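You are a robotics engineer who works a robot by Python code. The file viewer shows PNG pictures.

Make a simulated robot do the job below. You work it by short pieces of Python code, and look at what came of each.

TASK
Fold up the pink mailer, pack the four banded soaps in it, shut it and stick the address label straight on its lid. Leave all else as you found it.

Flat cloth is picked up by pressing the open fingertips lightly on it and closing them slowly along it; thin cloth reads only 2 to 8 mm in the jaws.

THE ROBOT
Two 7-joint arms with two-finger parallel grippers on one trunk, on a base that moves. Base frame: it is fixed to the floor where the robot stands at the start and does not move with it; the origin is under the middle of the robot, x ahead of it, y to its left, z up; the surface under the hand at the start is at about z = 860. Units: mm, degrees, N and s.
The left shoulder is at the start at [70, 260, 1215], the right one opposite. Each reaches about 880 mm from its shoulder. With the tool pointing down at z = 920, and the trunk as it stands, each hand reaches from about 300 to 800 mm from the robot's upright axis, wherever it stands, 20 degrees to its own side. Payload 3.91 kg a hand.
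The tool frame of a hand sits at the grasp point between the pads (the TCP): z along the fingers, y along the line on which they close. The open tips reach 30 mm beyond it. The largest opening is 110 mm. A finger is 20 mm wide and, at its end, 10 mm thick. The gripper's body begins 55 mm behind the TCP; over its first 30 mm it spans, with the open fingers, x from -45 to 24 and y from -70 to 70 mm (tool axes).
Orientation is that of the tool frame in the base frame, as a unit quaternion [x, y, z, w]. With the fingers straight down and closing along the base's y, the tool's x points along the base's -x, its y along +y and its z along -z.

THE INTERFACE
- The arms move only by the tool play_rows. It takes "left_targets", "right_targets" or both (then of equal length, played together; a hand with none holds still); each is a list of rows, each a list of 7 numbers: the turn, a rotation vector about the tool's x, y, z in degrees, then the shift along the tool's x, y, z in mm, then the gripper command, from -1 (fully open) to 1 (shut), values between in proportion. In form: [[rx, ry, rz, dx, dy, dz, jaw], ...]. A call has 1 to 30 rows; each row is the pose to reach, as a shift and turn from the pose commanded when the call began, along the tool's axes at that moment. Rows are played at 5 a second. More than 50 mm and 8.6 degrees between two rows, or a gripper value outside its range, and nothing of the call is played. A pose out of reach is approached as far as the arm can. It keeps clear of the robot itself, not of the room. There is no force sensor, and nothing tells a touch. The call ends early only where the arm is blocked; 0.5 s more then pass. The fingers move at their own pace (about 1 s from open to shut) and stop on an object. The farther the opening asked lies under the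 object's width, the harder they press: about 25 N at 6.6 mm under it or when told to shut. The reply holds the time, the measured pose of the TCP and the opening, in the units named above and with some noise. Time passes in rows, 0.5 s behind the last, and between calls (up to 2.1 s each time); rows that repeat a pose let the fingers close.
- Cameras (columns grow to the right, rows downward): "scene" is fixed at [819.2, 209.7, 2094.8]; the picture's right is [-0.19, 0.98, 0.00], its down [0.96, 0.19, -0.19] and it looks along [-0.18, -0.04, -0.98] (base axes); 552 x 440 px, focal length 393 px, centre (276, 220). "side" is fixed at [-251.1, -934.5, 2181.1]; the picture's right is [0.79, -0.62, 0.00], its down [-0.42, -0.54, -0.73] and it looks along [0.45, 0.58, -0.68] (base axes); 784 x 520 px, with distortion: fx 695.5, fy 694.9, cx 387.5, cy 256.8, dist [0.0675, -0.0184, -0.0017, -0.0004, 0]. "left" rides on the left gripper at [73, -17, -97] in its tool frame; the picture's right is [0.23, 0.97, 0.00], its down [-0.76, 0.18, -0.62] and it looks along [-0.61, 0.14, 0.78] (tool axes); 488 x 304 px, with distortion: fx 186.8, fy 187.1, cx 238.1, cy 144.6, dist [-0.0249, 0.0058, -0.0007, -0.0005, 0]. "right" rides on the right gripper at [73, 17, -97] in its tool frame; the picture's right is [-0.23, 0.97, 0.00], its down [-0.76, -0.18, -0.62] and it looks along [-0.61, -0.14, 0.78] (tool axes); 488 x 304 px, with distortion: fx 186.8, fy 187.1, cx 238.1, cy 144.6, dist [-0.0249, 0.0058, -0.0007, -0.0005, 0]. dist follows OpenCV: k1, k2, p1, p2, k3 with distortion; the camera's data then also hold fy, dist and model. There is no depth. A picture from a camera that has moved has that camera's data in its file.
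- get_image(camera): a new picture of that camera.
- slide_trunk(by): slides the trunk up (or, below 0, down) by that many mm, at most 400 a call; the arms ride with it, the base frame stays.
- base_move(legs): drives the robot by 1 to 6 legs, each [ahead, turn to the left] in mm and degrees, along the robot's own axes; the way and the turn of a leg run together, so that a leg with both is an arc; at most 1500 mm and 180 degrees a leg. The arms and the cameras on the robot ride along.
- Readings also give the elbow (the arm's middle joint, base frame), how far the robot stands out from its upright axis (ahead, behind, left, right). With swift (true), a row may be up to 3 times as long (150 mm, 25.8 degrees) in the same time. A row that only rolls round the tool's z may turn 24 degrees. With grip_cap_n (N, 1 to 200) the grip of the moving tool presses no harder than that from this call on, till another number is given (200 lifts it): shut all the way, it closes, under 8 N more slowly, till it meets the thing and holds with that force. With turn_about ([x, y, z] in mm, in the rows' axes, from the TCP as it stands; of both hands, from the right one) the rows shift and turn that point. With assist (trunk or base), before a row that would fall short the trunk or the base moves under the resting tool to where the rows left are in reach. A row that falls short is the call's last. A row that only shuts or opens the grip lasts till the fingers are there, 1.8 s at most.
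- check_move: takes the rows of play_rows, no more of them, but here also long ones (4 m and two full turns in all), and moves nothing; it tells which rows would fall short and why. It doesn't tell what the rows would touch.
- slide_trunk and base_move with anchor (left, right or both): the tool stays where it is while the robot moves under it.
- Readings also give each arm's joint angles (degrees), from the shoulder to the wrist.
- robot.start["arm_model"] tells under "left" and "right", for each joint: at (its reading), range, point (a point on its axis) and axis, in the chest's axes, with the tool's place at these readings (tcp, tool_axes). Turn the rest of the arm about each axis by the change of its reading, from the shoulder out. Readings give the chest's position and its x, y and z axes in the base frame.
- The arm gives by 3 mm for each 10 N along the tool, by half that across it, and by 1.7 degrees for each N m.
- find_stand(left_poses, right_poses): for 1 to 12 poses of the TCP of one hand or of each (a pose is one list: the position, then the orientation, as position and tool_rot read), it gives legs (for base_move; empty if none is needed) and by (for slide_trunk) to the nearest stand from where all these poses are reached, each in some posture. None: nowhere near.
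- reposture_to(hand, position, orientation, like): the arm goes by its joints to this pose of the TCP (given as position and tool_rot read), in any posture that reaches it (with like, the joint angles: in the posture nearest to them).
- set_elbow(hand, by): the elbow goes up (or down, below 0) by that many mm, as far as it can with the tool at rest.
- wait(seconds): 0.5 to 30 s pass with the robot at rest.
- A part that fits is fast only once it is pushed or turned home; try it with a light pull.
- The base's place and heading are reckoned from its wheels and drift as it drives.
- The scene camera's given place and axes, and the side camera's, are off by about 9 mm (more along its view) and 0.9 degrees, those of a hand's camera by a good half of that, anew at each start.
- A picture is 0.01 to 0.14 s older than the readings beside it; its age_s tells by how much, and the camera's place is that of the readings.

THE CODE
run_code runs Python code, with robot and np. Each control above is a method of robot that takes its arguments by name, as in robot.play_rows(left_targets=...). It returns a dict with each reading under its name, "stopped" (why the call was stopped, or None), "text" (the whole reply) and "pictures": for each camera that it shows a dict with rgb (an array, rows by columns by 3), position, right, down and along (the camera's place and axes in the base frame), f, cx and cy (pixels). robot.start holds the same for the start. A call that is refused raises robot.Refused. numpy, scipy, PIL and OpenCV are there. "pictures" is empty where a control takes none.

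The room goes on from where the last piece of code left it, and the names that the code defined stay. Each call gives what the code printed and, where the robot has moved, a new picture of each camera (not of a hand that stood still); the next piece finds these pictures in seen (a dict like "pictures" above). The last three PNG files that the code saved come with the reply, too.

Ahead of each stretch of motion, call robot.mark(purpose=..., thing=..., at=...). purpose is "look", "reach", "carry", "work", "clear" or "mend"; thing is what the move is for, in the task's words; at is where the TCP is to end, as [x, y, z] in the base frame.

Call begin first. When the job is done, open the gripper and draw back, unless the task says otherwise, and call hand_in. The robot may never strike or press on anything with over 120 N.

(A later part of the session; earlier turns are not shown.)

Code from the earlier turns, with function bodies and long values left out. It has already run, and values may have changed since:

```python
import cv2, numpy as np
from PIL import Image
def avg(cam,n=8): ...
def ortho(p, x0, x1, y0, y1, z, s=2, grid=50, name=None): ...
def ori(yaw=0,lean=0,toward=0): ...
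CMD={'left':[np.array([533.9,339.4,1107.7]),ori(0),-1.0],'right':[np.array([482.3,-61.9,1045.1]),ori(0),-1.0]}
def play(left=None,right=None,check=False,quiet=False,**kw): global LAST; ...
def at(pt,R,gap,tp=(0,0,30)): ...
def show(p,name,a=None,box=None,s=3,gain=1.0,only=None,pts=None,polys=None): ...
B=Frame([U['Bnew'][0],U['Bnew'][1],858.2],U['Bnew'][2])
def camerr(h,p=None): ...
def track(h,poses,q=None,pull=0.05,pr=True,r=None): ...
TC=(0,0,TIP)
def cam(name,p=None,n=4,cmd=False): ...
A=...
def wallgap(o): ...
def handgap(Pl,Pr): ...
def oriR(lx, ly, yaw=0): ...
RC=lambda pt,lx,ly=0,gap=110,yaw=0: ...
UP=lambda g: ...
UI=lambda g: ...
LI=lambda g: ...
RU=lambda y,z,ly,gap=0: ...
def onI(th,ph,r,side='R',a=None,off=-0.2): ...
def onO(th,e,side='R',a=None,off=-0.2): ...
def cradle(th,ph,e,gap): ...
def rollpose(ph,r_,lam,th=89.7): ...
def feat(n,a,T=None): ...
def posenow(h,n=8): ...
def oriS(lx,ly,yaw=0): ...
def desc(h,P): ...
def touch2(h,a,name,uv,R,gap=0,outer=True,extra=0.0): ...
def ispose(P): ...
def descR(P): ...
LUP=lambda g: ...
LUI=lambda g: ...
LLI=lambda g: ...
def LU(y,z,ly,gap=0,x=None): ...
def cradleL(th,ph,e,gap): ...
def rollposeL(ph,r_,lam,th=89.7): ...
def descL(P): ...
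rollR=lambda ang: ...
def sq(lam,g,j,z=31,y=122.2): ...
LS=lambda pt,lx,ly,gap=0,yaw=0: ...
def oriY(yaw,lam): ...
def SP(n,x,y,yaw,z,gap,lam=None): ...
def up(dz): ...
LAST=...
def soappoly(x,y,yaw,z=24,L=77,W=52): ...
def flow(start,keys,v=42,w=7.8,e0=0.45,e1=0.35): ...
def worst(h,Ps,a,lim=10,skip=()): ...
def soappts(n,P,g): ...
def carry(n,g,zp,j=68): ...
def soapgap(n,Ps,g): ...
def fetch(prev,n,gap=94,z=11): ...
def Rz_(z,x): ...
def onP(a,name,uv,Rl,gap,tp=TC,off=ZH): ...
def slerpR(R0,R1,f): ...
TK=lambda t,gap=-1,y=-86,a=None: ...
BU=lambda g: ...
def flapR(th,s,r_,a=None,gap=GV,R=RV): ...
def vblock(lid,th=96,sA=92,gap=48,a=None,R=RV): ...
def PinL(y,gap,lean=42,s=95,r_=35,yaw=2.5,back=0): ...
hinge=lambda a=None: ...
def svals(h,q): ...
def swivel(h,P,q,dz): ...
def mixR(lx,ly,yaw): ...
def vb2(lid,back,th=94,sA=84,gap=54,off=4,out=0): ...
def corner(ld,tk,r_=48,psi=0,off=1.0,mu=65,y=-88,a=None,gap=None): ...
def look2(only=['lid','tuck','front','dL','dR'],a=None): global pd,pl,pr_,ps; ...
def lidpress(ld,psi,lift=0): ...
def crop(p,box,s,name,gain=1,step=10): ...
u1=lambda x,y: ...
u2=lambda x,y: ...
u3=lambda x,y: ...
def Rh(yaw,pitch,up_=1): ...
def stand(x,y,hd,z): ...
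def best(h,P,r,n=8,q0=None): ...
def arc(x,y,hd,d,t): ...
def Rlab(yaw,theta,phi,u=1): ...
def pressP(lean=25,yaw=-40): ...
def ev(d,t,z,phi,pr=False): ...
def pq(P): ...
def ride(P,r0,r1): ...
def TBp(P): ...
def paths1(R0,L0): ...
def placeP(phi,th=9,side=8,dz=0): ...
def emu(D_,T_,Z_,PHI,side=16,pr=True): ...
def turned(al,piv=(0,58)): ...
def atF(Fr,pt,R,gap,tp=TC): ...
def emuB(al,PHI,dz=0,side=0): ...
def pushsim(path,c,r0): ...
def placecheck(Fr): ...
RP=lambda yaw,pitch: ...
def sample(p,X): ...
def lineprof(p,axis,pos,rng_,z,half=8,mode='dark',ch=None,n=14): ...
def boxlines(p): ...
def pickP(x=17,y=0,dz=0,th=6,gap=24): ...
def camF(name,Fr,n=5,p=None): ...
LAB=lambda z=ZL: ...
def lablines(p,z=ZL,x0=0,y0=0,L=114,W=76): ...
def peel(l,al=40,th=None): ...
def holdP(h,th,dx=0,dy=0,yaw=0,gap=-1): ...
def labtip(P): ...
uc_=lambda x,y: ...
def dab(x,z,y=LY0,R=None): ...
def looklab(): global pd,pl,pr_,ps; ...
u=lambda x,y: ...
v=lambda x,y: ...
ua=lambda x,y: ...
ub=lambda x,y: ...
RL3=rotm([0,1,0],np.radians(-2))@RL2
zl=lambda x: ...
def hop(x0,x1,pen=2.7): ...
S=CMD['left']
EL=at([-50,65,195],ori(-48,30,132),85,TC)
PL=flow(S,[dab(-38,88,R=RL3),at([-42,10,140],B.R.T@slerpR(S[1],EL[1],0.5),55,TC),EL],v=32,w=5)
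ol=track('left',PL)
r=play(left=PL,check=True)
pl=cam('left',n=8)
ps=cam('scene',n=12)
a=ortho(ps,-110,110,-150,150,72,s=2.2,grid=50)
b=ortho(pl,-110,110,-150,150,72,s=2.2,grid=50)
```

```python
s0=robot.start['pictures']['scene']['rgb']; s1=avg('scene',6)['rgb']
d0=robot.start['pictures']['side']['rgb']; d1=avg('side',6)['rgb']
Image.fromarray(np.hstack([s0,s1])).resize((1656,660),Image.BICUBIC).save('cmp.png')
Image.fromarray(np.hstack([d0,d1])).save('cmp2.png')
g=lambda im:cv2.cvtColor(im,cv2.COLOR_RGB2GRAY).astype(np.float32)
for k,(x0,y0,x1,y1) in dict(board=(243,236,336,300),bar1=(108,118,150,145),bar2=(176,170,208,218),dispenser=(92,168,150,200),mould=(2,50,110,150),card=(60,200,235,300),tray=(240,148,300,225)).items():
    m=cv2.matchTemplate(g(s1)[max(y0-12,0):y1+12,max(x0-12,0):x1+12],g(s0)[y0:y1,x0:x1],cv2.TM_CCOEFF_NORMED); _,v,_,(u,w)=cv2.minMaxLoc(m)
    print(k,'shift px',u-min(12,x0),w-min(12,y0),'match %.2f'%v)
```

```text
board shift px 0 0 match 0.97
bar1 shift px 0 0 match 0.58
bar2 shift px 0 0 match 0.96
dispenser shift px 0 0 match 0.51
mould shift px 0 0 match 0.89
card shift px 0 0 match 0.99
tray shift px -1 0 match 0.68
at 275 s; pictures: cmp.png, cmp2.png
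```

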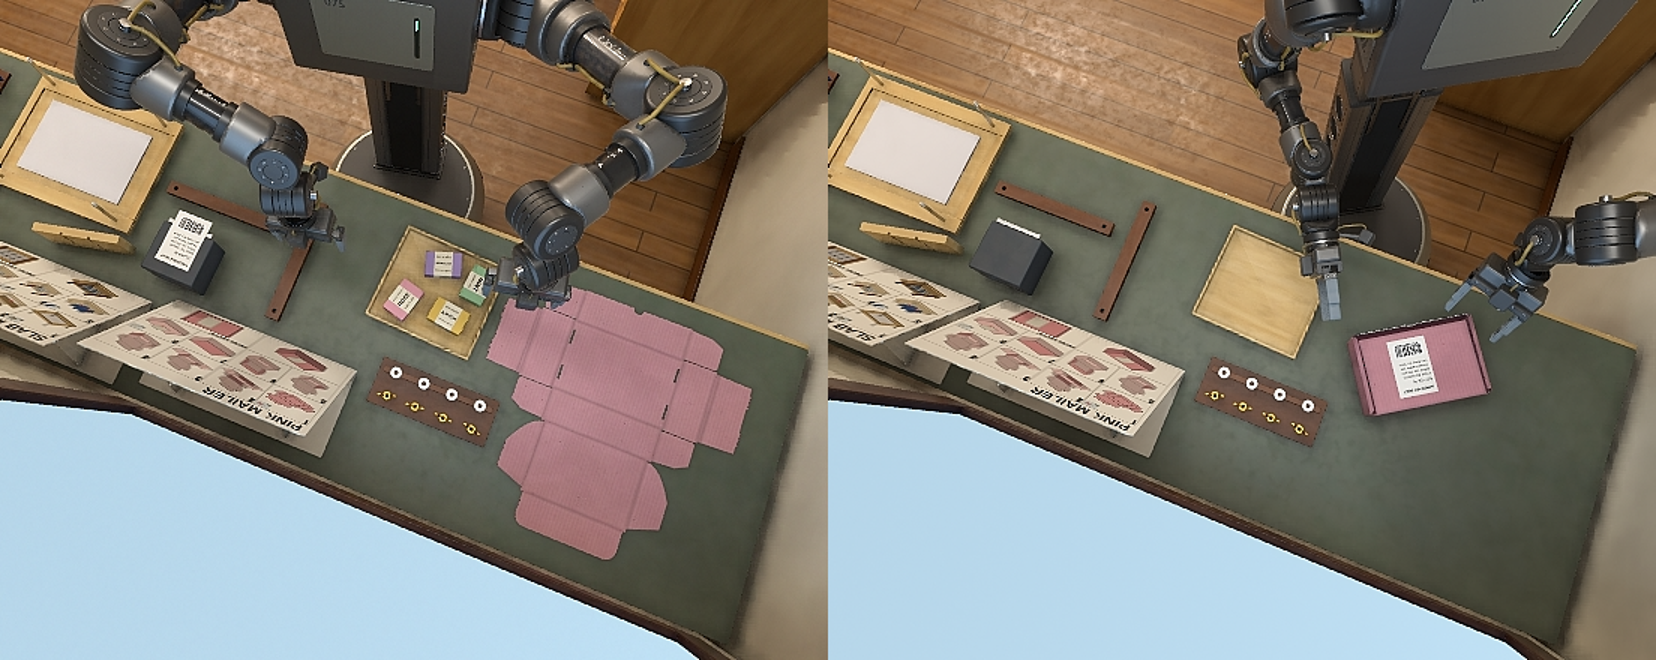

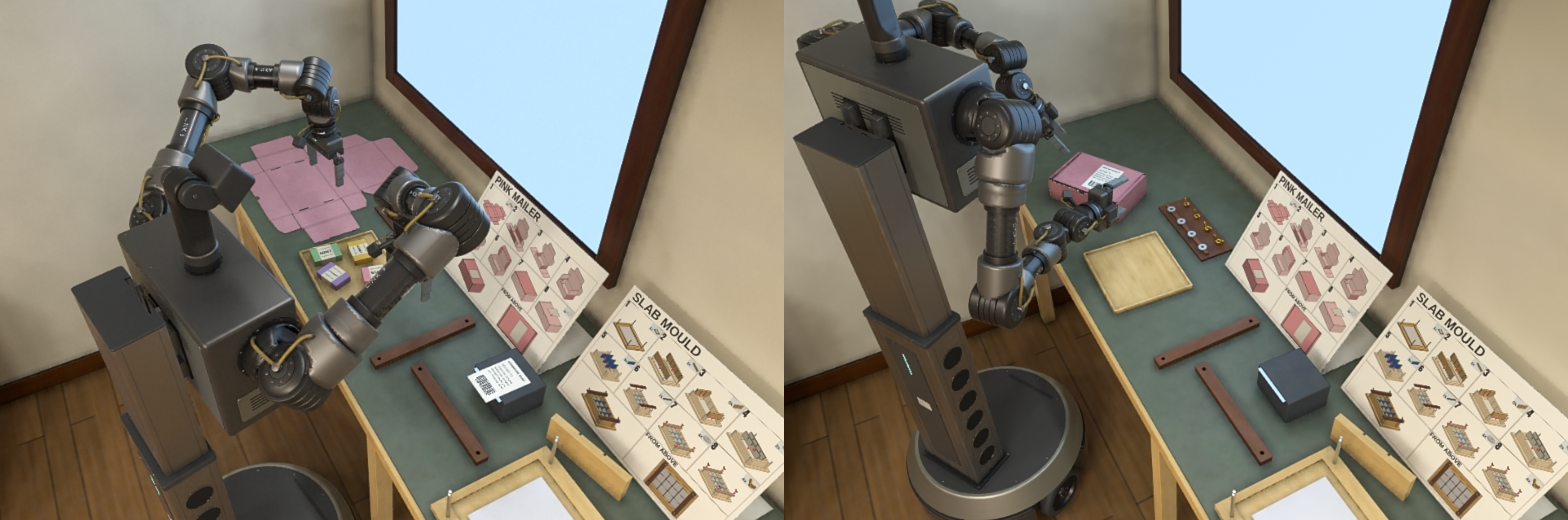

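Request:
hand_in()

```text
Handed in.
```

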